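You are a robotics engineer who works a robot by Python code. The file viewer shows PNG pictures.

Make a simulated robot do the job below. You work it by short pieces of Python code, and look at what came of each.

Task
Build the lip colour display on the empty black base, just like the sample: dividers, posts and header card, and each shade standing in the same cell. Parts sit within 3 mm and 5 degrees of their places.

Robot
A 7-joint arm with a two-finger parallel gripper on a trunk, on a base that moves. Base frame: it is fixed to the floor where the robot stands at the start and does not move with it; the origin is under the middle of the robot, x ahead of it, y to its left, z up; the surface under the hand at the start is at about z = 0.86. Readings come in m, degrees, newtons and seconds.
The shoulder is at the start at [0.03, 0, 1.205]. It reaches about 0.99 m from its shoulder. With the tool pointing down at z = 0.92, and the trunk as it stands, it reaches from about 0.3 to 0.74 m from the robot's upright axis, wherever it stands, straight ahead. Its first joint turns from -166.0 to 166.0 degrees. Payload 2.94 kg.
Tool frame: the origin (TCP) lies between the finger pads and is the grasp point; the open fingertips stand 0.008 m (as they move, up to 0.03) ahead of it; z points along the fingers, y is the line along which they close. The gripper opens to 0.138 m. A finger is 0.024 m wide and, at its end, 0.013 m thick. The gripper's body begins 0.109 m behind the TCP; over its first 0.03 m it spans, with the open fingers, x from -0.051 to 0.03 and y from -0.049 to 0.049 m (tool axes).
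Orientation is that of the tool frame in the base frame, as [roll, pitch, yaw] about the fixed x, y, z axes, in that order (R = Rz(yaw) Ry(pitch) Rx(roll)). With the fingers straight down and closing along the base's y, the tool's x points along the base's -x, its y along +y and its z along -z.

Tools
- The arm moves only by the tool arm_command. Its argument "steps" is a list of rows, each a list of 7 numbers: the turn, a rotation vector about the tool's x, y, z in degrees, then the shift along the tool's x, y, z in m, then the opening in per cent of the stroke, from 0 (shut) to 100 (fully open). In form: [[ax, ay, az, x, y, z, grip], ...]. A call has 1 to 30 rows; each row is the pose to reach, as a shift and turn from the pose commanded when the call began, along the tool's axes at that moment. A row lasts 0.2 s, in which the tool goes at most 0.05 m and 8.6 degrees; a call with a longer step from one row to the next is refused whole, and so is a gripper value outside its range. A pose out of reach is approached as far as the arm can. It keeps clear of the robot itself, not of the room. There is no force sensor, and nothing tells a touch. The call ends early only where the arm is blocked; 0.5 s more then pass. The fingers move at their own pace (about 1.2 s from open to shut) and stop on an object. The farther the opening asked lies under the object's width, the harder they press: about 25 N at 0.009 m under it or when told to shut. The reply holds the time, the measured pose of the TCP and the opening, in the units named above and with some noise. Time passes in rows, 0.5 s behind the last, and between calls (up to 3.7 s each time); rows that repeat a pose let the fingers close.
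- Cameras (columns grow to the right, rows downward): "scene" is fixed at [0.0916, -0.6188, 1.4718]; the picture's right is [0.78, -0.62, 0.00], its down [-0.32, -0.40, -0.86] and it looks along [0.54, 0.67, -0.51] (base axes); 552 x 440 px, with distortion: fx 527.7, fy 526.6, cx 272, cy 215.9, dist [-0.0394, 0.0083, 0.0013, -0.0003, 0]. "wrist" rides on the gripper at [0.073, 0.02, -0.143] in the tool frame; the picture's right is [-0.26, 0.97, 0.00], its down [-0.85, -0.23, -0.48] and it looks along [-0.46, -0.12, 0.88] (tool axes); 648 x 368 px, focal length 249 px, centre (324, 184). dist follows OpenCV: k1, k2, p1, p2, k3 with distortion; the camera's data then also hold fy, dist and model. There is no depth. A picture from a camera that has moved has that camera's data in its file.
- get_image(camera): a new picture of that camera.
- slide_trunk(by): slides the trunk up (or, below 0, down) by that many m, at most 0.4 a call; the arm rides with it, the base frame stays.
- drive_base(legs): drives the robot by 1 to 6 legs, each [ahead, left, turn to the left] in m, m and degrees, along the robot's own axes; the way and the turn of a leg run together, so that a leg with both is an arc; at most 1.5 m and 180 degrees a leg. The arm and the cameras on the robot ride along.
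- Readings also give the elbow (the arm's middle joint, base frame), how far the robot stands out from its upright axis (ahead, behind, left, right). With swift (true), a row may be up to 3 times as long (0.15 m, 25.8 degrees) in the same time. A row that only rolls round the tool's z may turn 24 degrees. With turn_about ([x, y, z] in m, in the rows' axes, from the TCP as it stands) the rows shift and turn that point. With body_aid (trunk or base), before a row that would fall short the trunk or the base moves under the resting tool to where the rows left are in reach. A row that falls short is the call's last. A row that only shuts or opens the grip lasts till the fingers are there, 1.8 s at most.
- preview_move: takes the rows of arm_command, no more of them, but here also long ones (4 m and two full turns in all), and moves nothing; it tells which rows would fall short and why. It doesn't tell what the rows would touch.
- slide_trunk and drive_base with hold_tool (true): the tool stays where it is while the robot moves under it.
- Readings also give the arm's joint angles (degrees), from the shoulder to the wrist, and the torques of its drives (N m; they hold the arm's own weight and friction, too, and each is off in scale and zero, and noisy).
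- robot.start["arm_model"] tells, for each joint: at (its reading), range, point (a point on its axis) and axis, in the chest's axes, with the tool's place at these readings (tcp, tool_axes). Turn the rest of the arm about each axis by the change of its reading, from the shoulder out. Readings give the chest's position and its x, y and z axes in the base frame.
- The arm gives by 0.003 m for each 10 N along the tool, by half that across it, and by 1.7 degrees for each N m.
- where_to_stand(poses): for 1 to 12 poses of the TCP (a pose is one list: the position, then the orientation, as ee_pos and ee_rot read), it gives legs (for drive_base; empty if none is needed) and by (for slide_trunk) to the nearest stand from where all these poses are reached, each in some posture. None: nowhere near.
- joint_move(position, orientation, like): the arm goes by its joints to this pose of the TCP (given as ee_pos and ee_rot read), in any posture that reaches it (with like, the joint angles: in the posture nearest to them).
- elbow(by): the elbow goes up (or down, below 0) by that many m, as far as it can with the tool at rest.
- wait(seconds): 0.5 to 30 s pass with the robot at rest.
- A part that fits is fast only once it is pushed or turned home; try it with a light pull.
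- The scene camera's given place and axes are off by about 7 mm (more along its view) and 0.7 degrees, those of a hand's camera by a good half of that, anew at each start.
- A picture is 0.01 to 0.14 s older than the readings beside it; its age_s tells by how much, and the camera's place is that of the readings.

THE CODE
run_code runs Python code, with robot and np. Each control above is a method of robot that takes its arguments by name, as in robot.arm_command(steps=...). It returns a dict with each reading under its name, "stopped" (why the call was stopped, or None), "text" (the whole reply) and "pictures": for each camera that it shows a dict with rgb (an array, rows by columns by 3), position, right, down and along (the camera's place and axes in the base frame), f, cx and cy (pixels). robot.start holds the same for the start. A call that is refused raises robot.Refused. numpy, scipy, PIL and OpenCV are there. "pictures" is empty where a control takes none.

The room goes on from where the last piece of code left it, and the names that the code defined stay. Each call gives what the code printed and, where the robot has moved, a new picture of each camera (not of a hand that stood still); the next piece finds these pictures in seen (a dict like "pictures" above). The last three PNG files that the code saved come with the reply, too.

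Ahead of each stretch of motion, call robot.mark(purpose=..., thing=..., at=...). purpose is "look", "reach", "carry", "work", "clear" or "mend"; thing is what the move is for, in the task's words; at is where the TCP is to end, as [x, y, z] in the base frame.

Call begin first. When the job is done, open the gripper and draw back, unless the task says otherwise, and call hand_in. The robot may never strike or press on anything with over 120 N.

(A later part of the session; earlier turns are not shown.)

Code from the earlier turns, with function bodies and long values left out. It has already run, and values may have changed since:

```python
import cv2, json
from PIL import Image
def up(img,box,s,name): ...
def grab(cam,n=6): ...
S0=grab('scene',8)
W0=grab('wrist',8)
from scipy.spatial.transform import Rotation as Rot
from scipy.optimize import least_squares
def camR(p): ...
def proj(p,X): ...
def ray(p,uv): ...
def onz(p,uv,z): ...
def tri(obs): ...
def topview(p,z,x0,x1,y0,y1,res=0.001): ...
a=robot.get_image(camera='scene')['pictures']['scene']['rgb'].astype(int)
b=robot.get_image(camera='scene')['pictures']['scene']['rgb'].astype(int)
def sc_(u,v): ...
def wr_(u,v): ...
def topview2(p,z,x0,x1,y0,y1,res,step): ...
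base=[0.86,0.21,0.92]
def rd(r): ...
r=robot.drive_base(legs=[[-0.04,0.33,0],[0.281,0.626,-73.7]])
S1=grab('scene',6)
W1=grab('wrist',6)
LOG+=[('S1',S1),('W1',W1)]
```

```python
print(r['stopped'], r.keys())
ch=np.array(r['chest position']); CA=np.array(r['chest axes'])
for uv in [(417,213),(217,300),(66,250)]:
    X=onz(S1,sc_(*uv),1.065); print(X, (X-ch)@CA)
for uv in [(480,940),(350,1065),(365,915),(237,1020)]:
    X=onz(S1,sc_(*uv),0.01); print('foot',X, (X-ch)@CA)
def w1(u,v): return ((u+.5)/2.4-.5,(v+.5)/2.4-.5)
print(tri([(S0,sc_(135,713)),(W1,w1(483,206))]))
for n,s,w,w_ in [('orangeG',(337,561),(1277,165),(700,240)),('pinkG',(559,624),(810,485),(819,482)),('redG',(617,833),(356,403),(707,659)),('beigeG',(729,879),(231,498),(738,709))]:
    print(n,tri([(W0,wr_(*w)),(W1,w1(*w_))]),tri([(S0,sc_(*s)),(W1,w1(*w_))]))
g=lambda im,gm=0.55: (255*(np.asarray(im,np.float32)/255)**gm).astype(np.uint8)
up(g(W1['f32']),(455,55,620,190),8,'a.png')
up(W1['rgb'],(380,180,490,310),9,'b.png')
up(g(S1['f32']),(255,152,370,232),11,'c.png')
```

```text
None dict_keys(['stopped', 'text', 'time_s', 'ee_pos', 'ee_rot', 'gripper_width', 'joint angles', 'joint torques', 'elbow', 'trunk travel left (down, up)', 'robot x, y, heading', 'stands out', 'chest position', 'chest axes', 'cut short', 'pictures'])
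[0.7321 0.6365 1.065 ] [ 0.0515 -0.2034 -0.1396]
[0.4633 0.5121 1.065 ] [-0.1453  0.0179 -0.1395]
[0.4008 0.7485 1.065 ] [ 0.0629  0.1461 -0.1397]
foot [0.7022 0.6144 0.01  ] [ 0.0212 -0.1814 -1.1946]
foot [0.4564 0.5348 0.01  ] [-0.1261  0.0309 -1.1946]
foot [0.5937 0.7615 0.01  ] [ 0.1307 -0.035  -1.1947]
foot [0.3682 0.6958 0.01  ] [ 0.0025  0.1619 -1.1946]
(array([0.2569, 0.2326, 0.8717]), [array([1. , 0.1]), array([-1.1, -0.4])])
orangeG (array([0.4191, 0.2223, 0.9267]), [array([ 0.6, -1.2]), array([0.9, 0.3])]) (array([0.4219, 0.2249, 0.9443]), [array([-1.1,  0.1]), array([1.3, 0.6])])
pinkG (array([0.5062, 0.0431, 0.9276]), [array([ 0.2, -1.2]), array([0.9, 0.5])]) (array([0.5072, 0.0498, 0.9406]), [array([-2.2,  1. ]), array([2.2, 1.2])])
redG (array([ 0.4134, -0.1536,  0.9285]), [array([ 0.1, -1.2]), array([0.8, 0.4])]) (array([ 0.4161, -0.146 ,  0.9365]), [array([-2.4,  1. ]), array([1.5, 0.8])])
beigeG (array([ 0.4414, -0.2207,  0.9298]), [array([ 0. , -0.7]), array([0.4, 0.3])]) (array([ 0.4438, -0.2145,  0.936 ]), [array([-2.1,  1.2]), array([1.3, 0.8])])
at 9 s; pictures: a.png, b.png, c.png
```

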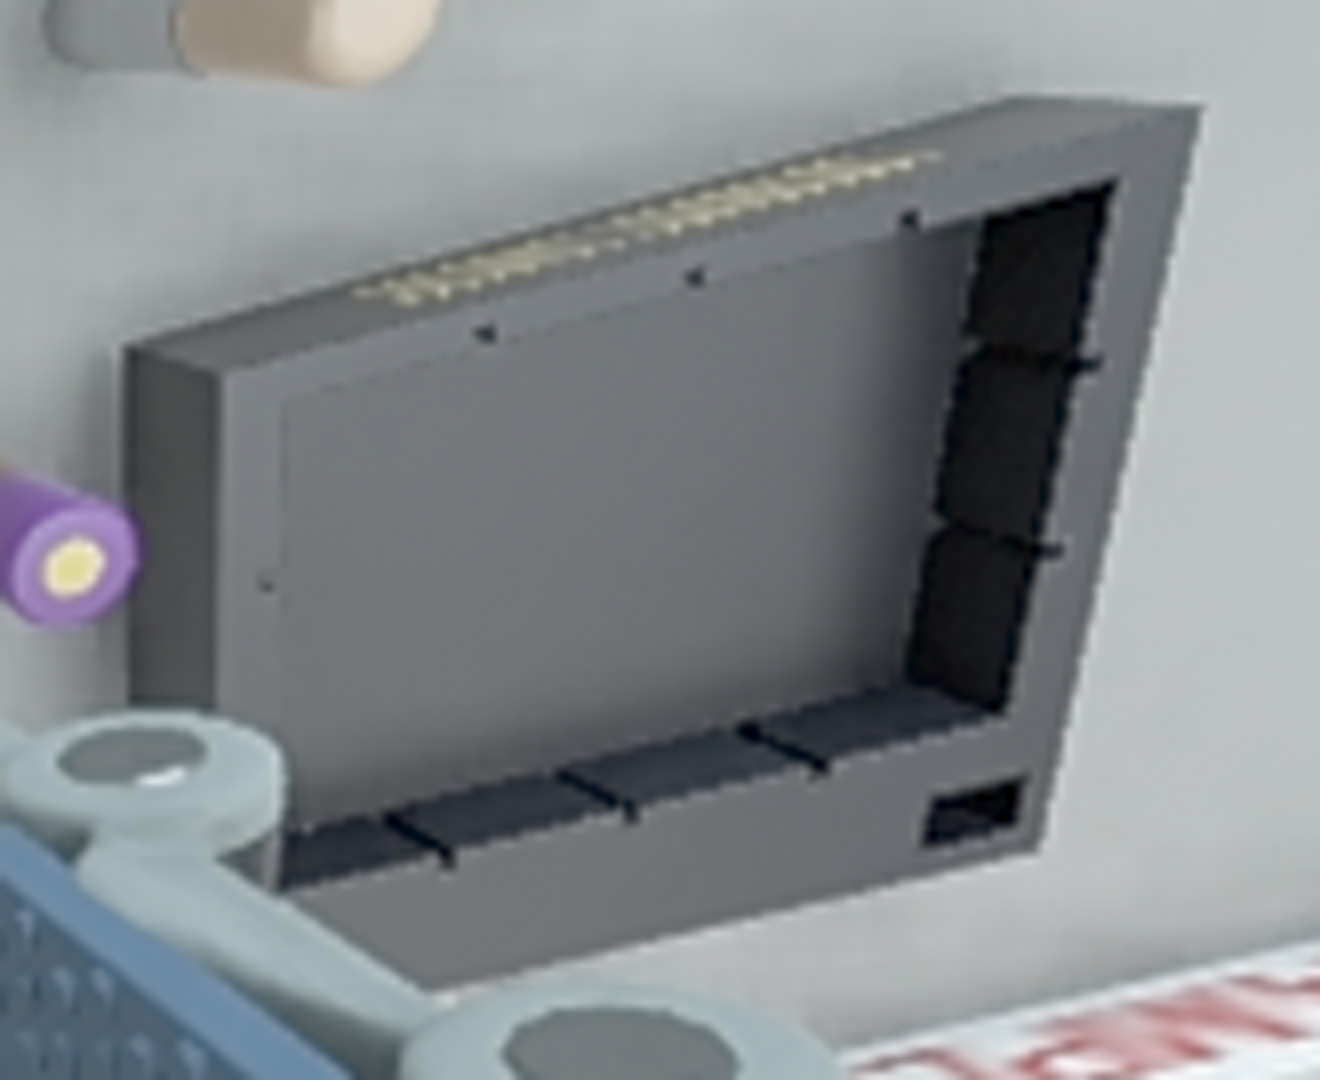

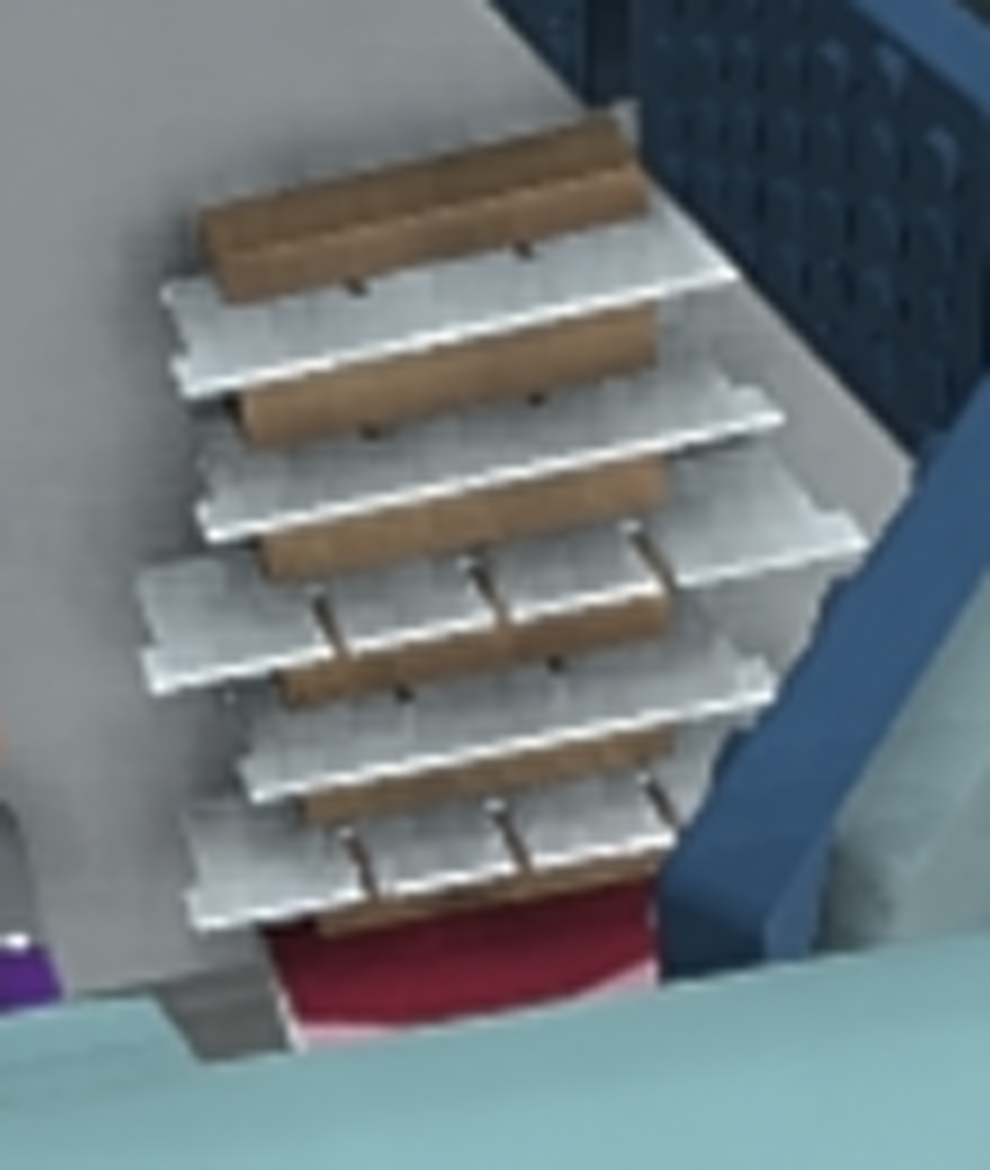

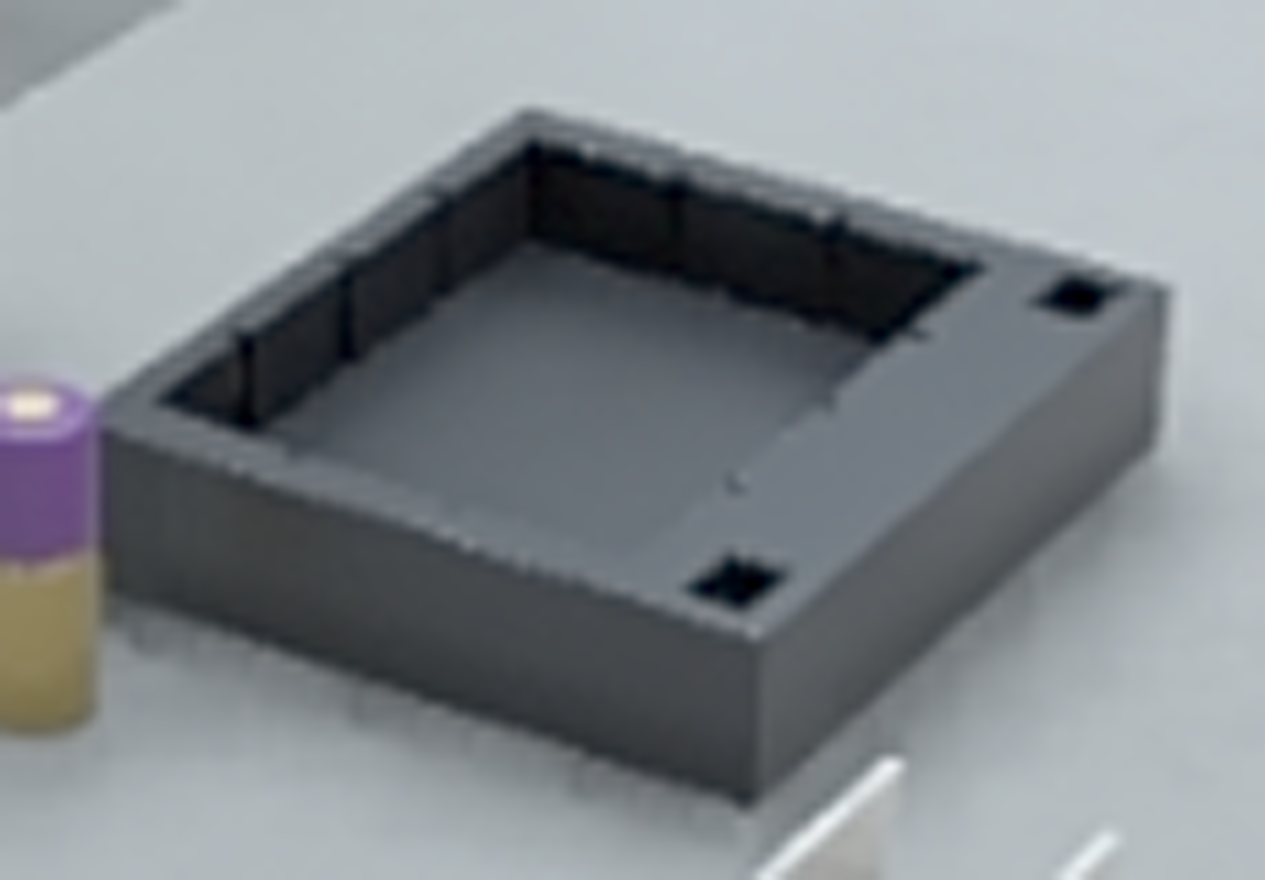

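```python
def zoom(p,box,s,name,gm=0.7,pts=None,segs=None,tick=10):
    x0,y0,x1,y1=box
    im=g(p['f32'] if 'f32' in p else p['rgb'],gm)
    im=cv2.resize(im[y0:y1,x0:x1],None,fx=s,fy=s,interpolation=cv2.INTER_CUBIC)
    T=lambda uv:((np.asarray(uv)-[x0,y0]+.5)*s-.5)
    if tick:
        for x in range(-(-x0//tick)*tick,x1,tick):
            c=int(T((x,0))[0]); cv2.line(im,(c,0),(c,6),(255,255,0),1); cv2.putText(im,str(x),(c-10,18),0,0.4,(255,255,0),1)
        for y in range(-(-y0//tick)*tick,y1,tick):
            c=int(T((0,y))[1]); cv2.line(im,(0,c),(6,c),(255,255,0),1); cv2.putText(im,str(y),(8,c+4),0,0.4,(255,255,0),1)
    if segs is not None:
        for a,b in segs:
            P=T(proj(p,np.linspace(a,b,8)))
            if np.abs(P).max()<2e4: cv2.polylines(im,[np.round(P*16).astype(np.int32)],False,(0,255,0),1,cv2.LINE_AA,4)
    if pts is not None:
        for q in pts:
            c=T(q); cv2.circle(im,(int(round(c[0]*16)),int(round(c[1]*16))),32,(255,0,0),-1,cv2.LINE_AA,4)
    if name: Image.fromarray(im).save(name)
    return im
zoom(W1,(200,60,440,310),5,'a.png',1)
zoom(W1,(530,150,648,340),7,'b.png',0.8)
zoom(W0,(320,185,470,305),9,'c.png',1)
```

```text
at 9 s; pictures: a.png, b.png, c.png
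```

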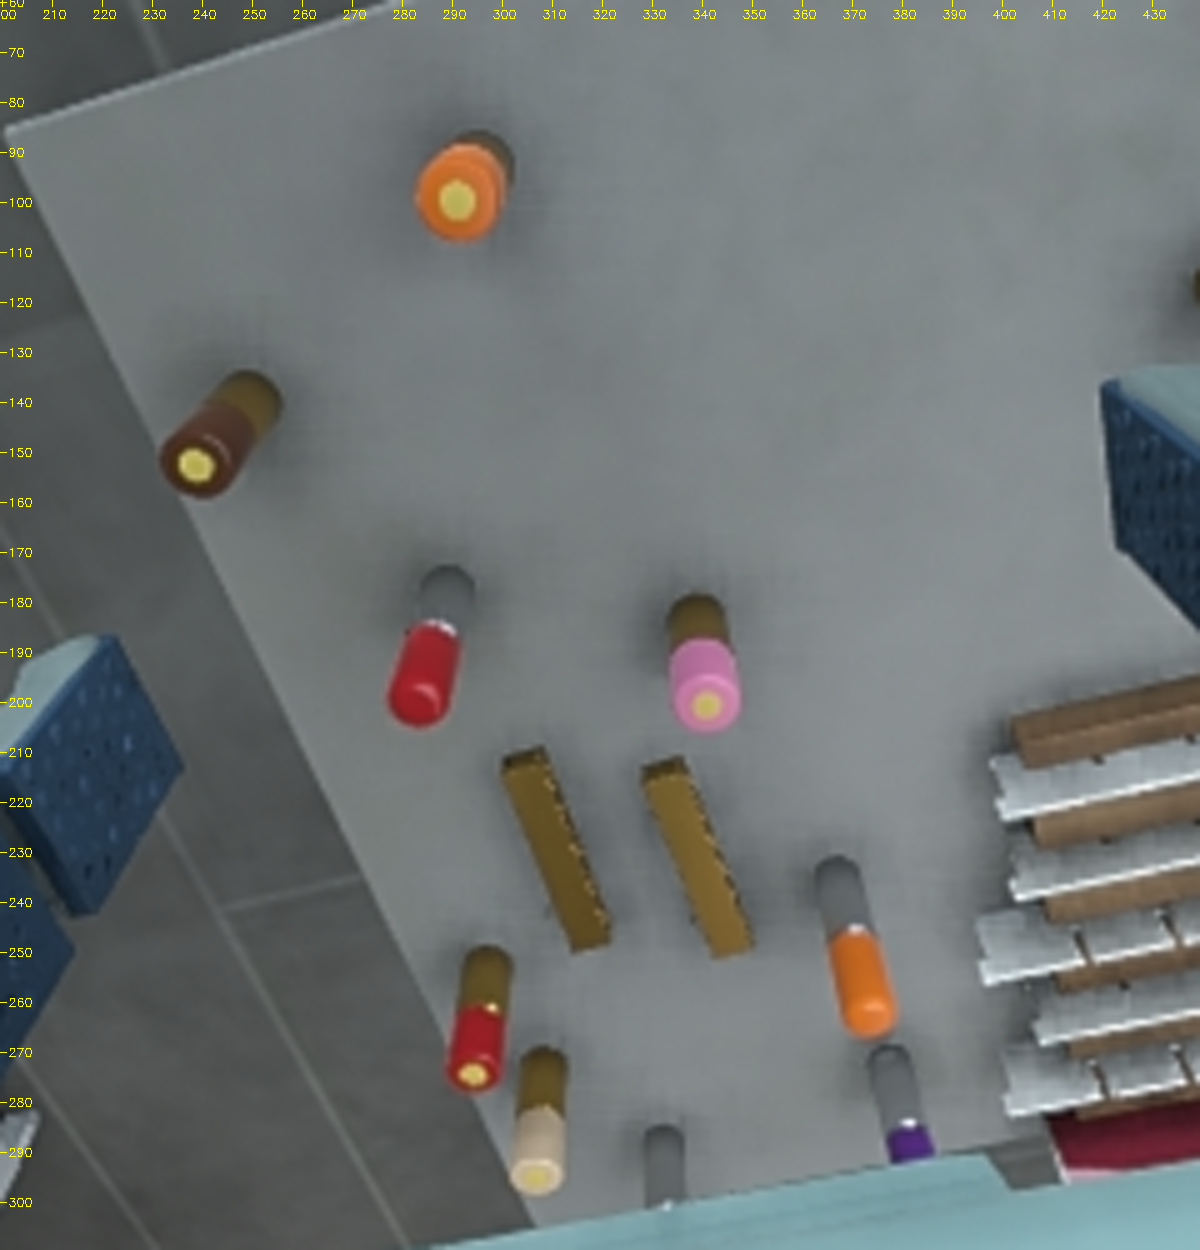

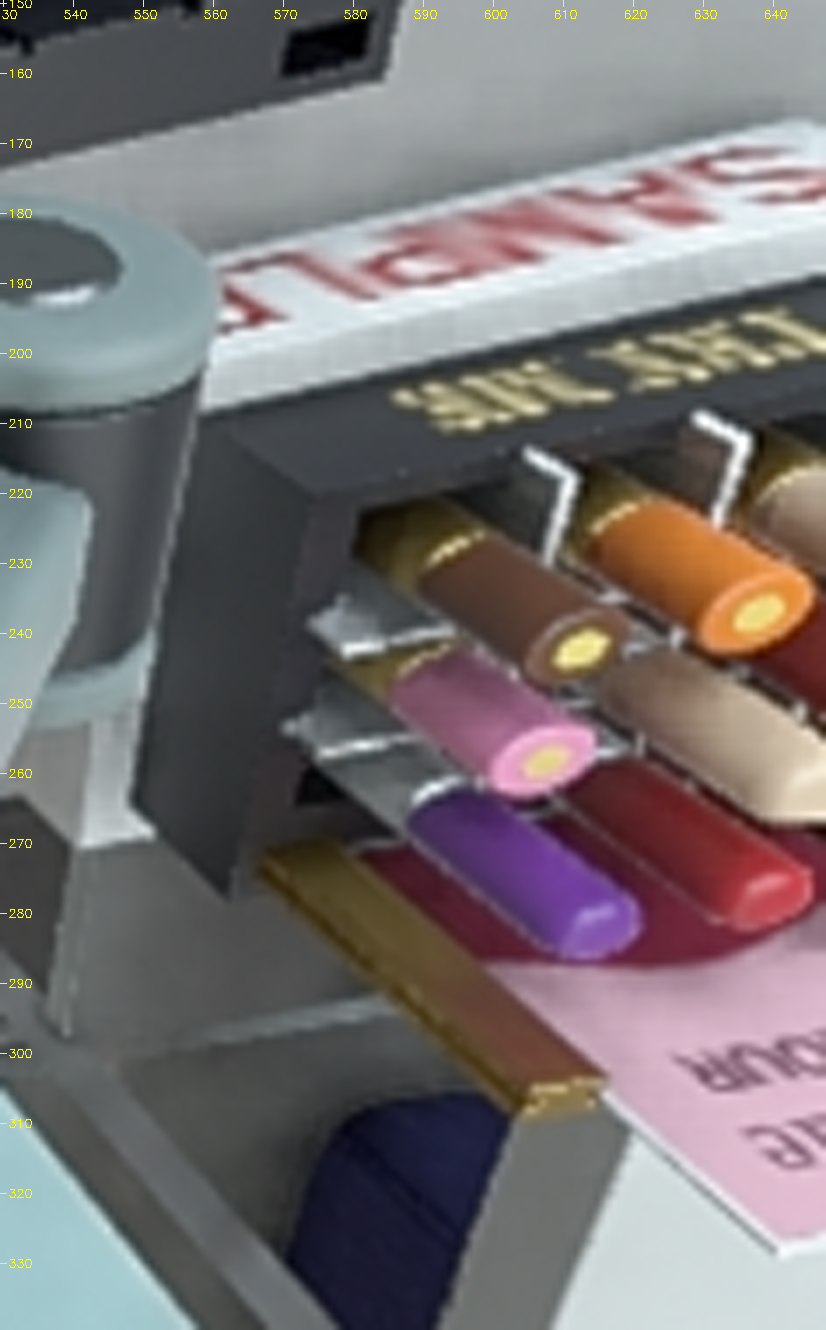

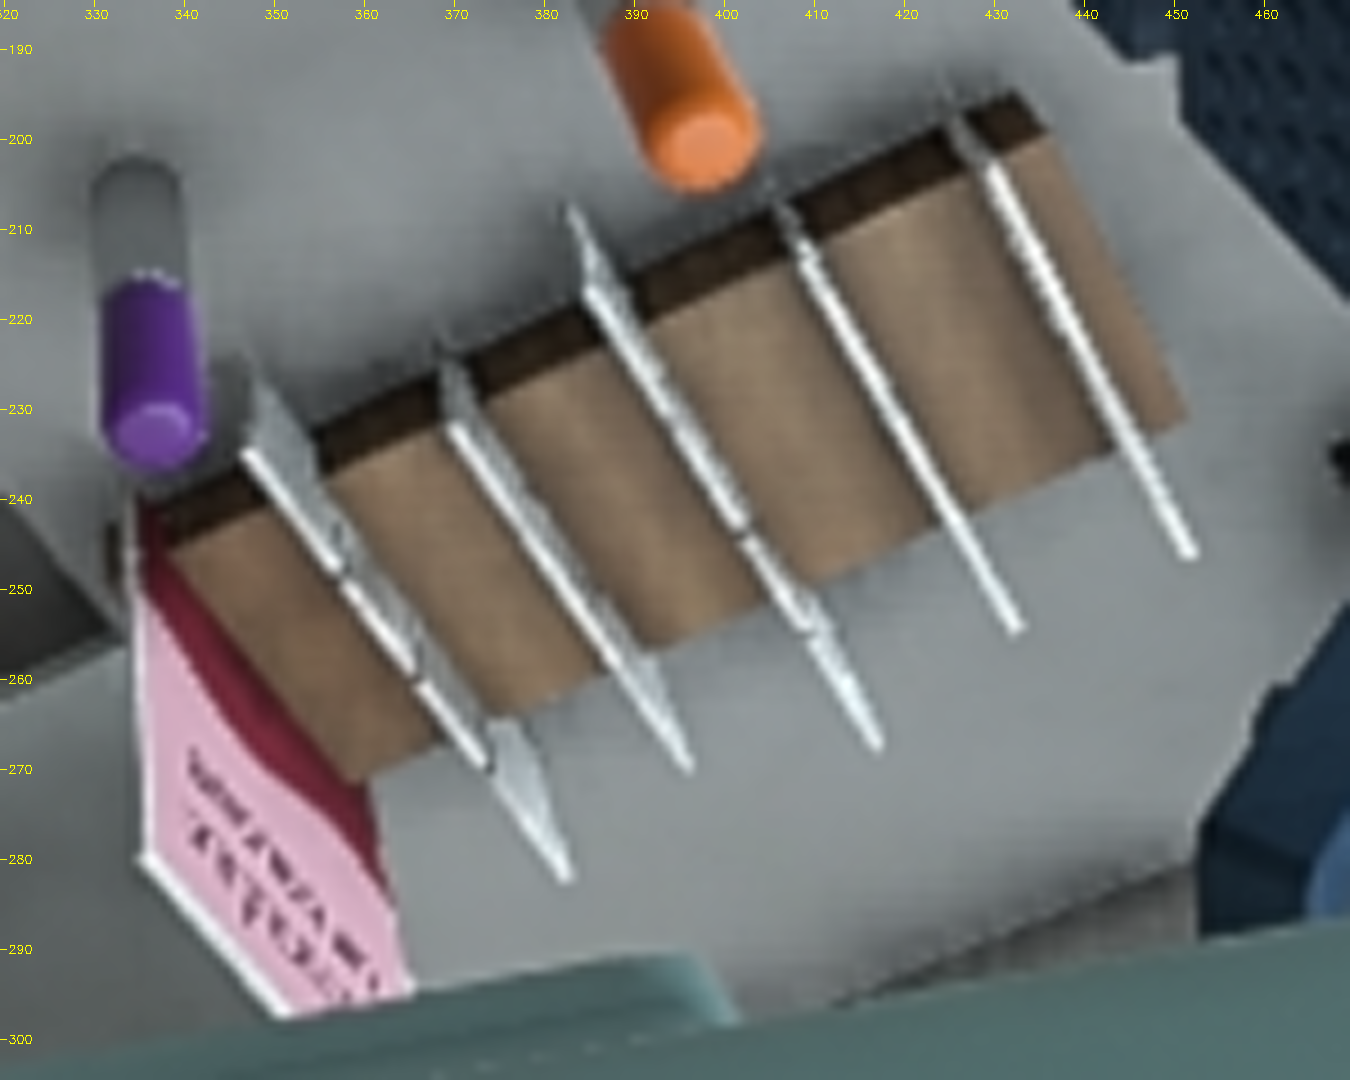

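```python
def Z(box,s): return lambda u,v:((u+.5)/s-.5+box[0],(v+.5)/s-.5+box[1])
zA=Z((200,60),5); zB=Z((530,150),7); zC=Z((320,185),9); zD=Z((455,55),8); zE=Z((255,152),11); zF=Z((280,200),6); zG=Z((370,100),7); zH=Z((190,280),8); zI=Z((380,180),9)
def dot(p,uv,r=3.0):
    im=p['f32']; u,v=uv
    for it in range(3):
        R=int(r*1.5+2); x0,y0=int(round(u))-R,int(round(v))-R
        pa=im[y0:y0+2*R+1,x0:x0+2*R+1]; yy,xx=np.mgrid[y0:y0+2*R+1,x0:x0+2*R+1]
        d=np.hypot(xx-u,yy-v); c=pa[d<max(1.0,r*0.45)].mean(0); o=np.median(pa[(d>r*1.15)&(d<r*1.5+0.5)],0)
        a=np.clip(((pa-o)@(c-o))/((c-o)@(c-o)),0,1); a[a<0.2]=0; a[d>r*1.35+0.3]=0
        u,v=(a*xx).sum()/a.sum(),(a*yy).sum()/a.sum()
    return (u,v)
V={'S':S1,'W0':W0,'W1':W1}
obs={
'orangeG':{'S':sc_(337,561),'W0':wr_(1277,165),'W1':zA(457,201)},
'pinkG':{'S':sc_(559,624),'W0':wr_(810,485),'W1':zA(706,706)},
'redG':{'S':zH(452,427),'W0':wr_(356,403),'W1':zA(473,1075)},
'beigeG':{'S':zH(814,572),'W0':wr_(231,498),'W1':zA(537,1177)},
'brownG':{'S':sc_(271,657),'W1':zA(196,465)},
'purpleG':{'S':zE(34,405),'W1':zD(74,566)},
'sBrown':{'S':zG(319,407),'W1':zB(580,648)},
'sPink':{'S':zG(444,437),'W1':zB(543,762)},
'sOrange':{'S':zG(363,364),'W1':zB(758,612)},
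'tc':{'S':sc_(135,713),'W1':zA(4,130)},
'bFL':{'S':zE(528,106),'W1':zD(1203,106),'W0':wr_(1148,936)},
'bBL':{'S':zE(1171,286),'W1':zD(1040,849)},
'bFLi':{'S':zE(533,140),'W1':zD(1118,178)},
'bBLi':{'S':zE(985,266),'W1':zD(1007,715)},
'bFRi':{'S':zE(155,403),'W1':zD(285,403)},
'bSock':{'S':zE(1077,296),'W1':zD(974,810)},
'bBRb':{'S':zE(753,806),'W0':wr_(797,823)},
'd0n':{'S':zF(133,317),'W0':zC(992,168),'W1':zI(188,393)},
'd0f':{'S':zF(339,128),'W0':zC(1191,556),'W1':zI(738,274)},
'd1n':{'S':zF(261,359),'W0':zC(800,250),'W1':zI(213,538)},
'd1f':{'S':zF(458,169),'W0':zC(1019,631),'W1':zI(783,417)},
'd2n':{'S':zF(362,443),'W0':zC(591,289),'W1':zI(156,690)},
'd2f':{'S':zF(608,182),'W0':zC(880,750),'W1':zI(868,542)},
'd3n':{'S':zF(529,464),'W0':zC(452,425),'W1':zI(255,797)},
'd3f':{'S':zF(710,255),'W0':zC(691,772),'W1':zI(775,692)},
'd4n':{'S':zF(645,554),'W0':zC(246,452),'W1':zI(197,925)},
'd4f':{'S':zF(867,267),'W0':zC(568,881)},
'cn':{'S':zF(869,325),'W0':zC(143,858)},
'pAn1':{'S':zH(143,276),'W0':wr_(599,328),'W1':zA(501,771)},
'pAn2':{'S':zH(200,228),'W0':wr_(616,361)},
'pAf1':{'S':zH(572,486),'W0':wr_(408,446),'W1':zA(574,953)},
'pAf2':{'S':zH(627,429),'W0':wr_(426,478),'W1':zA(611,943)},
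'pBn1':{'S':zH(397,166),'W0':wr_(604,452),'W1':zA(641,779)},
'pBn2':{'S':zH(451,114),'W0':wr_(621,481)},
'pBf1':{'S':zH(838,347),'W0':wr_(429,564),'W1':zA(716,960)},
'pBf2':{'S':zH(889,293),'W0':wr_(447,591),'W1':zA(754,950)},
}
def corr(p,d):
    q=dict(p); R=camR(p); q['position']=p['position']+R@d[:3]; R2=R@Rot.from_rotvec(d[3:]).as_matrix()
    q['right'],q['down'],q['along']=R2.T
    return q
for p in (W0,W1): p['cx']=323.5; p['cy']=183.5
names=list(obs); X0=np.array([tri([(V[k],uv) for k,uv in obs[n].items()])[0] for n in names])
def res(x):
    cams={'S':corr(S1,x[:6]),'W0':corr(corr(W0,x[6:12]),x[12:18]),'W1':corr(corr(W1,x[6:12]),x[18:24])}
    X=x[24:].reshape(-1,3); r=[]
    for n,P in zip(names,X):
        for k,uv in obs[n].items(): r+=list((proj(cams[k],P)-uv)/0.3)
    r+=list(x[:3]/[0.005,0.005,0.008])+list(x[3:6]/0.01)+list(x[6:9]/0.003)+list(x[9:12]/0.006)
    for o in (12,18): r+=list(x[o:o+3]/0.0006)+list(x[o+3:o+6]/0.0012)
    zg=X[:6,2]; r+=list((zg-zg.mean())/0.0003)
    r.append((X[names.index('tc'),2]-0.86)/0.005)
    return np.array(r)
sol=least_squares(res,np.r_[np.zeros(24),X0.ravel()],loss='soft_l1'); x=sol.x
print(x[:24].reshape(4,6), np.sqrt(np.mean(sol.fun**2)))
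PT=dict(zip(names,x[24:].reshape(-1,3)))
for n in names: print(n,PT[n])
dS=x[:6].copy(); dW=x[6:12].copy()
```

```text
[[-0.0011  0.0035  0.0042 -0.0102 -0.0006 -0.0034]
 [ 0.0005  0.0018 -0.0016  0.0074  0.0011  0.    ]
 [ 0.     -0.0001  0.0003  0.0009 -0.0002  0.0001]
 [ 0.      0.0002 -0.0004 -0.0006  0.0003 -0.0001]] 0.9385834753717608
orangeG [0.4191 0.2236 0.9293]
pinkG [0.5066 0.0448 0.9295]
redG [ 0.4141 -0.1519  0.9294]
beigeG [ 0.4422 -0.2194  0.9293]
brownG [0.3281 0.1353 0.9293]
purpleG [0.6946 0.1923 0.9294]
sBrown [0.9847 0.008  0.9869]
sPink [ 0.9968 -0.0301  0.9873]
sOrange [1.0227 0.0205 0.9868]
tc [0.2515 0.2311 0.8574]
bFL [0.9033 0.2806 0.9013]
bBL [0.9518 0.1269 0.902 ]
bFLi [0.8931 0.2676 0.9017]
bBLi [0.9273 0.1585 0.9022]
bFRi [0.7452 0.22   0.9011]
bSock [0.9319 0.1359 0.902 ]
bBRb [0.7795 0.0716 0.8631]
d0n [ 0.6359 -0.0216  0.9046]
d0f [0.7592 0.0161 0.9075]
d1n [ 0.6493 -0.0645  0.9054]
d1f [ 0.7765 -0.0245  0.9051]
d2n [ 0.6441 -0.1128  0.9059]
d2f [ 0.8086 -0.0616  0.9053]
d3n [ 0.6755 -0.1498  0.9053]
d3f [ 0.8016 -0.1105  0.9053]
d4n [ 0.6699 -0.1983  0.9056]
d4f [ 0.8345 -0.1471  0.9062]
cn [ 0.7009 -0.2352  0.9906]
pAn1 [ 0.4235 -0.027   0.8726]
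pAn2 [ 0.4414 -0.0208  0.8723]
pAf1 [ 0.4566 -0.1306  0.873 ]
pAf2 [ 0.4752 -0.1246  0.8728]
pBn1 [ 0.4861 -0.0304  0.8721]
pBn2 [ 0.5044 -0.0244  0.8737]
pBf1 [ 0.5244 -0.1326  0.873 ]
pBf2 [ 0.5432 -0.1263  0.8729]
at 9 s; pictures: none, as the robot has not moved
```

```python
TH=np.radians(-72.7); O=np.array([0.2515,0.2311,0.0])
RT=Rot.from_euler('z',TH).as_matrix()
def toT(X): return (np.asarray(X)-O)@RT
def toW(X): return np.asarray(X)@RT.T+O
for n in names: print(n,toT(PT[n]),end='; ')
print()
Sc=corr(S1,dS)
LS={'redS':(421,646),'orangeS':(763,649),'purpleS':(940,714),'pinkS':(884,852),'beigeS':(588,408),'brownS':(622,382)}
LB={'redS':(428,748),'orangeS':(759,754),'purpleS':(928,823),'pinkS':(873,970),'beigeS':(591,492),'brownS':(624,463)}
LIP={}
for n in LS:
    b=onz(Sc,sc_(*LB[n]),0.86); t=onz(Sc,sc_(*LS[n]),0.948); print(n,toT(b),toT(t)); LIP[n]=toT(t)
for n in names[:6]: LIP[n]=toT(PT[n])
AM=robot.start['arm_model']; q_at=np.array(AM['at']); Pj=np.array(AM['point']); Aj=np.array(AM['axis']); Aj/=np.linalg.norm(Aj,axis=1)[:,None]
QR=np.array(AM['range']); Rt0=np.array(AM['tool_axes']).T; pt0=np.array(AM['tcp'])
def fk(q,all=False):
    R=np.eye(3); t=np.zeros(3); pts=[];axs=[]
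    for i in range(7):
        pts.append(R@Pj[i]+t); axs.append(R@Aj[i])
        Ri=Rot.from_rotvec(Aj[i]*np.radians(q[i]-q_at[i])).as_matrix()
        t=R@(Pj[i]-Ri@Pj[i])+t; R=R@Ri
    if all: return R@pt0+t,R@Rt0,np.array(pts),np.array(axs)
    return R@pt0+t,R@Rt0
def ik(p,R,q0):
    def f(q):
        a,B=fk(q); return np.r_[(a-p)*1000,Rot.from_matrix(B@R.T).as_rotvec()*300,(q-q0)*0.003]
    s=least_squares(f,np.clip(q0,QR[:,0]+3,QR[:,1]-3),bounds=(QR[:,0]+2,QR[:,1]-2)); return s.x,np.linalg.norm(s.fun[:6])
# tool orientation in table frame: yaw psi=0 -> tool x = -a (camera toward robot), closing along b; tilt about tool y
def Rtool(psi=0,tilt=0,lean=0):
    return Rot.from_euler('z',psi,degrees=True).as_matrix()@np.diag([-1.,1,-1])@Rot.from_euler('y',-tilt,degrees=True).as_matrix()@Rot.from_euler('x',lean,degrees=True).as_matrix()
print(Rtool(0,30)[:,2])
q0=np.array([0,10,0,100,0,70,0.])
for sa,sb in [(-0.19,0.38),(-0.17,0.36)]:
    print('stand',sa,sb)
    for n,P in list(LIP.items())+[('card',np.array([0.579,0.35,1.0])),('cardUp',np.array([0.579,0.35,1.08])),('base',np.array([0.2,0.56,0.92])),('sock',np.array([0.293,0.62,1.0]))]:
        p=P+[0,0,0.015]-[sa,sb,1.205]; out=[]
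        for tl in (0,10,20):
            psi=np.degrees(np.arctan2(p[1],p[0])); q,e=ik(p,Rtool(psi,tl),np.array([-psi,10,0,100,0,70,0.])); out.append((round(e,1),int(q[3]),int(q[5])))
        print(n,round(np.hypot(p[0],p[1]),3),out)
```

```text
orangeG [0.057  0.1578 0.9293]; pinkG [0.2538 0.1881 0.9295]; redG [0.4141 0.0413 0.9294]; beigeG [0.4868 0.0481 0.9293]; brownG [0.1142 0.0447 0.9293]; purpleG [0.1688 0.4116 0.9294]; sBrown [0.431  0.6337 0.9869]; sPink [0.471  0.6339 0.9873]; sOrange [0.4304 0.6737 0.9868]; tc [-0.      0.      0.8574]; bFL [0.1466 0.637  0.9013]; bBL [0.3077 0.6376 0.902 ]; bFLi [0.156  0.6234 0.9017]; bBLi [0.2703 0.6237 0.9022]; bFRi [0.1574 0.468  0.9011]; bSock [0.2933 0.6213 0.902 ]; bBRb [0.3093 0.4567 0.8631]; d0n [0.3556 0.2919 0.9046]; d0f [0.3563 0.4208 0.9075]; d1n [0.4005 0.2919 0.9054]; d1f [0.4002 0.4252 0.9051]; d2n [0.4451 0.2726 0.9059]; d2f [0.4452 0.4449 0.9053]; d3n [0.4897 0.2915 0.9053]; d3f [0.4898 0.4237 0.9053]; d4n [0.5344 0.2718 0.9056]; d4f [0.5345 0.4441 0.9062]; cn [0.5789 0.2904 0.9906]; pAn1 [0.2975 0.0875 0.8726]; pAn2 [0.297  0.1064 0.8723]; pAf1 [0.4064 0.0883 0.873 ]; pAf2 [0.4061 0.1078 0.8728]; pBn1 [0.3194 0.1462 0.8721]; pBn2 [0.3192 0.1655 0.8737]; pBf1 [0.4284 0.1524 0.873 ]; pBf2 [0.4279 0.1722 0.8729]; 
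redS [0.2083 0.0922 0.86  ] [0.2107 0.0951 0.948 ]
orangeS [0.4045 0.2195 0.86  ] [0.4022 0.2227 0.948 ]
purpleS [0.533  0.2229 0.86  ] [0.53  0.226 0.948]
pinkS [0.5596 0.0926 0.86  ] [0.5561 0.0973 0.948 ]
beigeS [0.0739 0.4548 0.86  ] [0.0738 0.455  0.948 ]
brownS [0.0644 0.5204 0.86  ] [0.065  0.5193 0.948 ]
[ 0.5    0.    -0.866]
stand -0.19 0.38
redS 0.492 [(np.float64(0.0), 108, 38), (np.float64(0.0), 118, 23), (np.float64(0.0), 127, 6)]
orangeS 0.613 [(np.float64(0.0), 80, 51), (np.float64(0.0), 93, 35), (np.float64(0.0), 104, 18)]
purpleS 0.736 [(np.float64(0.0), 25, 79), (np.float64(0.0), 55, 54), (np.float64(0.0), 72, 34)]
pinkS 0.798 [(np.float64(42.3), 10, 81), (np.float64(7.2), 10, 75), (np.float64(0.0), 47, 46)]
beigeS 0.274 [(np.float64(23.4), 144, 28), (np.float64(58.4), 144, 24), (np.float64(93.5), 144, 22)]
brownS 0.291 [(np.float64(9.3), 144, 25), (np.float64(44.3), 144, 23), (np.float64(79.4), 144, 23)]
orangeG 0.332 [(np.float64(0.0), 139, 20), (np.float64(11.4), 144, 9), (np.float64(46.1), 144, 4)]
pinkG 0.483 [(np.float64(0.0), 111, 34), (np.float64(0.0), 121, 19), (np.float64(0.0), 129, 2)]
redG 0.693 [(np.float64(0.0), 52, 64), (np.float64(0.0), 70, 44), (np.float64(0.0), 83, 26)]
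beigeG 0.754 [(np.float64(10.1), 10, 84), (np.float64(0.0), 46, 57), (np.float64(0.0), 65, 36)]
brownG 0.453 [(np.float64(0.0), 116, 32), (np.float64(0.0), 125, 17), (np.float64(0.0), 134, 0)]
purpleG 0.36 [(np.float64(0.0), 135, 22), (np.float64(0.0), 144, 7), (np.float64(31.4), 144, -111)]
card 0.77 [(np.float64(22.8), 10, 87), (np.float64(0.0), 35, 68), (np.float64(0.0), 59, 45)]
cardUp 0.77 [(np.float64(32.7), 10, 92), (np.float64(0.0), 21, 81), (np.float64(0.0), 54, 55)]
base 0.43 [(np.float64(0.0), 122, 27), (np.float64(0.0), 131, 12), (np.float64(0.0), 139, -4)]
sock 0.539 [(np.float64(0.0), 97, 49), (np.float64(0.0), 108, 34), (np.float64(0.0), 117, 18)]
stand -0.17 0.36
redS 0.464 [(np.float64(0.0), 114, 35), (np.float64(0.0), 124, 20), (np.float64(0.0), 132, 4)]
orangeS 0.588 [(np.float64(0.0), 87, 48), (np.float64(0.0), 99, 32), (np.float64(0.0), 109, 15)]
purpleS 0.713 [(np.float64(0.0), 44, 70), (np.float64(0.0), 64, 49), (np.float64(0.0), 79, 31)]
pinkS 0.772 [(np.float64(23.1), 10, 83), (np.float64(0.0), 35, 64), (np.float64(0.0), 59, 41)]
beigeS 0.262 [(np.float64(32.0), 144, 29), (np.float64(66.9), 144, 26), (np.float64(101.9), 144, 23)]
brownS 0.284 [(np.float64(13.0), 144, 26), (np.float64(48.0), 144, 23), (np.float64(83.0), 144, 24)]
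orangeG 0.304 [(np.float64(0.0), 144, 18), (np.float64(32.3), 144, 12), (np.float64(67.2), 144, 7)]
pinkG 0.457 [(np.float64(0.0), 116, 31), (np.float64(0.0), 126, 16), (np.float64(0.0), 134, 0)]
redG 0.665 [(np.float64(0.0), 63, 58), (np.float64(0.0), 78, 40), (np.float64(0.0), 91, 23)]
beigeG 0.727 [(np.float64(0.0), 33, 74), (np.float64(0.0), 58, 50), (np.float64(0.0), 74, 31)]
brownG 0.425 [(np.float64(0.0), 121, 29), (np.float64(0.0), 130, 14), (np.float64(0.0), 139, -2)]
purpleG 0.343 [(np.float64(0.0), 138, 20), (np.float64(9.6), 144, 9), (np.float64(44.4), 144, 3)]
card 0.749 [(np.float64(7.7), 10, 89), (np.float64(0.0), 48, 62), (np.float64(0.0), 67, 41)]
cardUp 0.749 [(np.float64(17.7), 10, 95), (np.float64(0.0), 40, 72), (np.float64(0.0), 62, 51)]
base 0.421 [(np.float64(0.0), 123, 27), (np.float64(0.0), 132, 11), (np.float64(0.0), 140, -4)]
sock 0.531 [(np.float64(0.0), 99, 48), (np.float64(0.0), 109, 33), (np.float64(0.0), 119, 18)]
at 9 s; pictures: none, as the robot has not moved
```

```python
def rpy(R): return Rot.from_matrix(R).as_euler('xyz',degrees=True)
def pose6(pT,RTool): return list(toW(pT))+list(rpy(RT@RTool))
cur=np.array(r['robot x, y, heading']); print(toT([cur[0],cur[1],0]))
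for a in (0.46,0.5,0.54,0.58,0.6,0.62,0.66,0.7):
    q=robot.where_to_stand(poses=[pose6([a,0.36,1.0],Rtool(90)),pose6([0.2,0.2,0.95],Rtool(0)),pose6([0.2,0.55,0.95],Rtool(0))]); print(a,q['text'].replace('\n',' '))
# own body outline drawn in the scene picture
segs=[]
for z,hx,hy in [(1.065,0.11,0.15),(0.86,0.15,0.2),(0.0,0.15,0.2)]:
    c=[ch+CA.T@np.array([sx*hx,sy*hy,0])*1+[0,0,z-ch[2]] for sx,sy in[(1,1),(1,-1),(-1,-1),(-1,1)]]
    segs+=[(c[i],c[(i+1)%4]) for i in range(4)]
zoom(Sc,(0,40,260,440),3,'a.png',0.8,segs=segs,tick=20);
```

```text
[-0.3162  0.3838  0.    ]
0.46 legs: [[0.15, 0.0, 0.0]] by: 0.0
0.5 legs: [[0.15, 0.0, 0.0]] by: 0.0
0.54 legs: [[0.3, 0.0, 0.0]] by: -0.3
0.58 legs: [[0.3, 0.0, 0.0]] by: -0.3
0.6 legs: [[0.375, 0.0, 0.0], [0.0, 0.0, 30.0]] by: -0.3
0.62 legs: [[0.375, 0.0, 0.0], [0.0, 0.0, 30.0]] by: -0.3
0.66 legs: [[0.9, 0.075, 0.0], [0.0, 0.0, -60.0]] by: -0.4
0.7 legs: [[0.9, 0.0, 0.0], [0.0, 0.0, -60.0]] by: -0.4
at 9 s; pictures: scene, wrist, a.png
```

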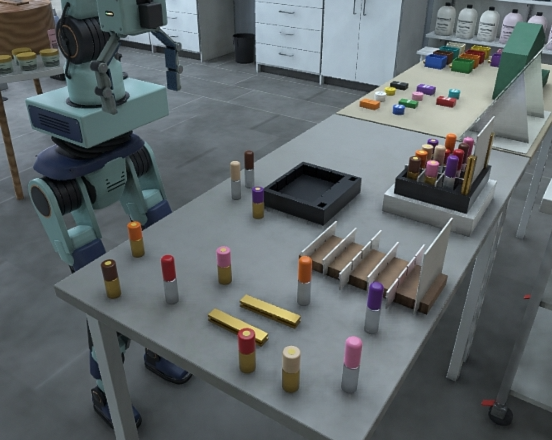

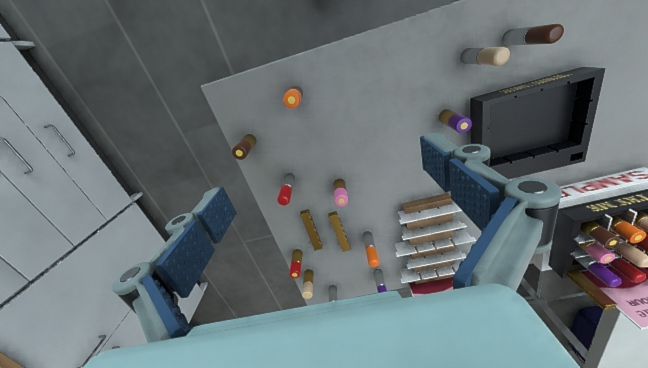

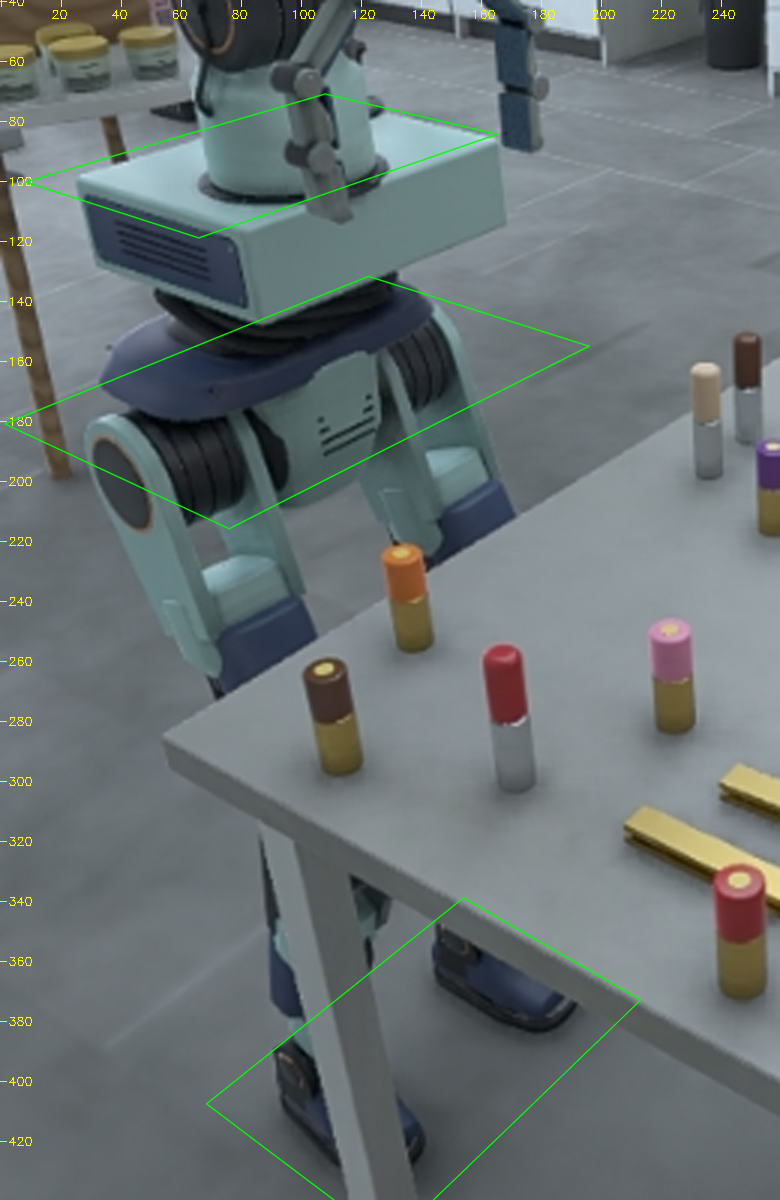

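```python
robot.mark(purpose='reach',thing='dividers in the rack',at=list(toW([0.245,0.175,1.18])))
r=robot.drive_base(legs=[[0.165,-0.029,0.5]])
print(r['text'])
print(toT(r['chest position']))
def snap(tag,r,n=6,scene=True):
    w=grab('wrist',n); w['cx']=323.5; w['cy']=183.5; w['rd']={k:v for k,v in r.items() if k not in('pictures','text')}
    IM['W'+tag]=w
    if scene:
        s=grab('scene',n); IM['S'+tag]=s; return w,s
    return w
IM={'W0':W0,'W1':W1,'S0':S0,'S1':S1}
w,s=snap('2',r)
zoom(w,(0,0,648,368),2.4,'a.png',0.8,tick=50);
```

```text
time_s: 10.6
ee_pos: [0.4909, 0.0511, 1.1787]
ee_rot: [180.0, 0.0, 107.2]
gripper_width: 0.138
joint angles: [3.7, 6.3, -23.9, 107.6, 2.8, 66.7, -28.5]
joint torques: [0.21, -10.13, -0.45, -6.46, 0.03, 0.12, 0.15]
elbow: [0.5532, 0.3808, 1.5602]
trunk travel left (down, up): [-0.425, 0.029]
robot x, y, heading: [0.5383, 0.4791, -72.6]
stands out: [0.446, 0.283, 0.283, 0.283]
chest position: [0.5426, 0.4796, 1.2059]
chest axes: [[0.2964, -0.9551, -0.0004], [0.9551, 0.2964, 0.0001], [0.0, -0.0004, 1.0]]
[-0.1507  0.3518  1.2059]
at 11 s; pictures: scene, wrist, a.png
```

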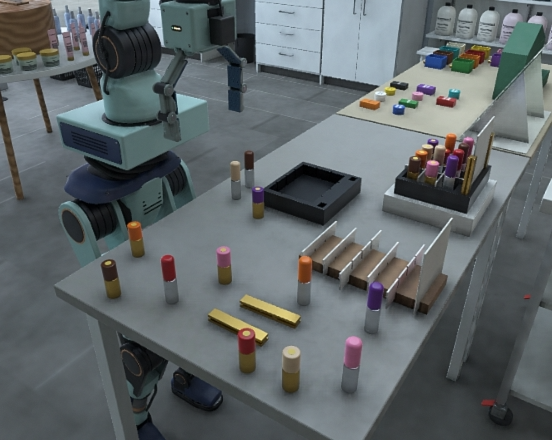

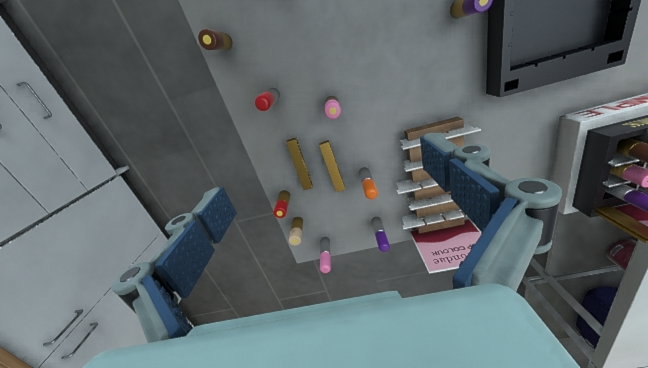

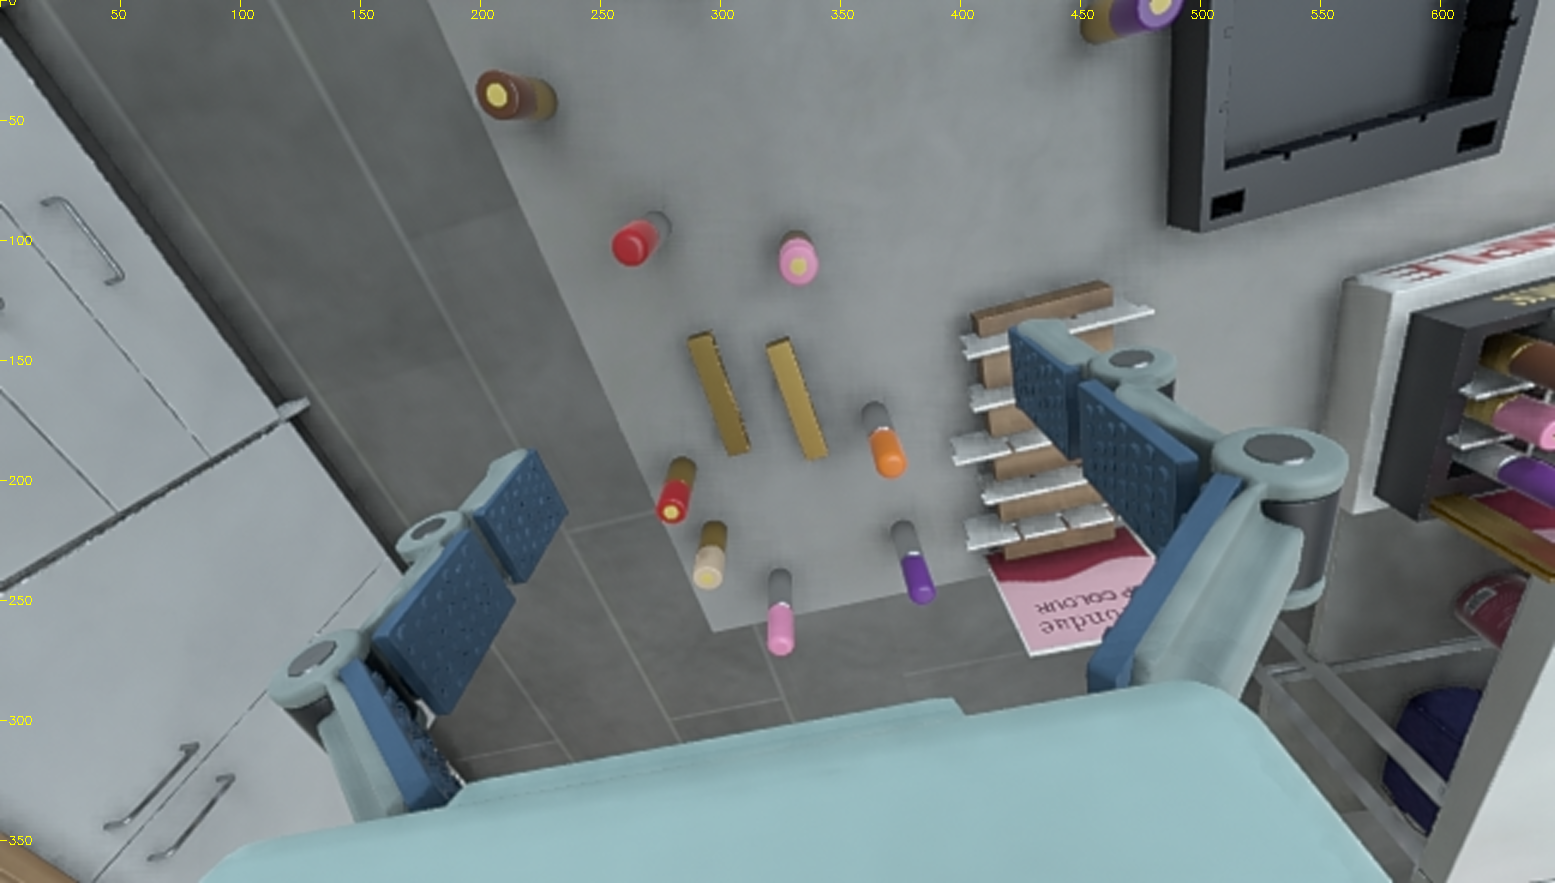

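```python
from scipy.spatial.transform import Slerp
CMD={'p':toT([0.4908,0.0506,1.1803]),'R':RT.T@Rot.from_euler('z',-72.76,degrees=True).as_matrix()@np.diag([-1.,1,-1]),'g':0.138}
HIST=[]
def plan(wps,ease=True):
    """wps: dicts p,R,g(m),v(m/row),r(corner radius). Returns list of (p,R,g)."""
    P=[CMD['p']];Rs=[CMD['R']];G=[CMD['g']];Vs=[];Cr=[0]
    for w in wps:
        P.append(np.array(w.get('p',P[-1]),float));Rs.append(w.get('R',Rs[-1]));G.append(w.get('g',G[-1]));Vs.append(w.get('v',0.045));Cr.append(w.get('r',0.03))
    P=np.array(P);n=len(wps);N=200
    t=np.linspace(0,n,n*N+1); pos=np.stack([np.interp(t,np.arange(n+1),P[:,k]) for k in range(3)],1)
    L=np.linalg.norm(np.diff(P,axis=0),axis=1)
    for i in range(1,n):
        if L[i-1]<1e-6 or L[i]<1e-6: continue
        rr=min(Cr[i],L[i-1]*0.49,L[i]*0.49)
        if rr<=0: continue
        f0,f1=rr/L[i-1],rr/L[i]; A=P[i]+(P[i-1]-P[i])*f0; B=P[i]+(P[i+1]-P[i])*f1
        m=(t>=i-f0)&(t<=i+f1); s=np.where(t[m]<i,0.5*(t[m]-(i-f0))/f0,0.5+0.5*(t[m]-i)/f1)[:,None]
        pos[m]=(1-s)**2*A+2*s*(1-s)*P[i]+s*s*B
    sl=Slerp(np.arange(n+1),Rot.from_matrix(np.array(Rs))); rot=sl(t); gr=np.interp(t,np.arange(n+1),G)
    seg=np.minimum(t[:-1].astype(int),n-1); v=np.array(Vs)[seg]
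    dp=np.linalg.norm(np.diff(pos,axis=0),axis=1); da=np.degrees((rot[:-1].inv()*rot[1:]).magnitude())
    c=np.maximum.reduce([dp/v,da/8.0,np.abs(np.diff(gr))/0.022,np.full_like(dp,1e-7)]); S=np.r_[0,np.cumsum(c)]
    if ease and S[-1]>1.5:
        m=int(np.ceil(S[-1]+1.0)); wts=np.ones(m); wts[0]=0.5; wts[-1]=0.5
    else:
        m=max(1,int(np.ceil(S[-1]-1e-6))); wts=np.ones(m)
    ss=np.cumsum(wts)/wts.sum()*S[-1]; tt=np.clip(np.interp(ss,S,t),0,n)
    return [(np.array([np.interp(x,t,pos[:,k]) for k in range(3)]),sl(x).as_matrix(),float(np.interp(x,t,gr))) for x in tt]
def rows_of(path):
    return [list(np.degrees(Rot.from_matrix(CMD['R'].T@R).as_rotvec()))+list(CMD['R'].T@(p-CMD['p']))+[float(np.clip(gw/0.138*100,0,100))] for p,R,gw in path]
def meas(r): return toT(r['ee_pos']),RT.T@Rot.from_euler('xyz',r['ee_rot'],degrees=True).as_matrix()
def report(r):
    p,R=meas(r); e=Rot.from_matrix(R@CMD['R'].T).as_rotvec(degrees=True)
    print('t',r['time_s'],'stop',r['stopped'],'cmd',CMD['p'],'err mm',np.round((p-CMD['p'])*1000,1),'deg',np.round(e,2),'w',r['gripper_width'],'q',r['joint angles'],'tq',r['joint torques'],'chestz',r['chest position'][2],{k:v for k,v in r.items() if k not in robot.start})
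    HIST.append({'p':CMD['p'].copy(),'R':CMD['R'].copy(),'g':CMD['g'],'r':{k:v for k,v in r.items() if k not in('pictures','text')}})
def send(path,**kw):
    global LAST
    for i in range(0,len(path),30):
        part=path[i:i+30]
        r=robot.arm_command(steps=[[float(x) for x in row] for row in rows_of(part)],**kw)
        CMD['p'],CMD['R'],CMD['g']=part[-1]; LAST=r; report(r)
        if r['stopped']: print(r['text']); break
    return r
def go(wps,**kw): return send(plan(wps),**kw)
def prev(wps):
    path=plan(wps); k=max(1,int(np.ceil(len(path)/30))); sub=path[::-1][::k][::-1]
    r=robot.preview_move(steps=[[float(x) for x in row] for row in rows_of(sub)]); print(len(path),'rows:',r['text'])
def shot(tag,n=6,scene=True):
    o=snap(tag,LAST,n,scene); w=IM['W'+tag]; w['cmd']=(CMD['p'].copy(),CMD['R'].copy()); return o
def mark(purpose,thing,pT): robot.mark(purpose=purpose,thing=thing,at=[round(float(x),4) for x in toW(pT)])
IM['W2']['cmd']=(CMD['p'].copy(),CMD['R'].copy())
print(CMD)
prev([dict(p=[0.445,0.358,0.99],R=Rtool(90),g=0.02),dict(p=[0.445,0.358,0.92])])
prev([dict(p=[0.579,0.358,1.1],R=Rtool(90),g=0.02),dict(p=[0.579,0.358,1.0])])
mark('reach','long divider',[0.445,0.358,0.92])
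r=go([dict(p=[0.365,0.31,1.07],R=Rtool(55),g=0.06)])
w,s=shot('3')
zoom(w,(0,0,648,368),2.4,'a.png',0.8,tick=50);
```

```text
{'p': array([0.2435, 0.1748, 1.1803]), 'R': array([[-1.   ,  0.001,  0.   ],
       [ 0.001,  1.   ,  0.   ],
       [ 0.   ,  0.   , -1.   ]]), 'g': 0.138}
14 rows: every row is in reach
15 rows: every row is in reach
t 12.7 stop None cmd [0.365 0.31  1.07 ] err mm [ 2.  -0.4 -1.8] deg [-0.02  0.14 -0.  ] w 0.0595 q [-1.6, 25.3, -8.1, 100.4, 4.1, 54.8, -63.2] tq [0.75, -15.74, -0.68, -5.57, 0.07, -0.04, 0.16] chestz 1.2059 {"joints allow a turn about the tool's z of": [280.0, -160.0]}
at 13 s; pictures: scene, wrist, a.png
```

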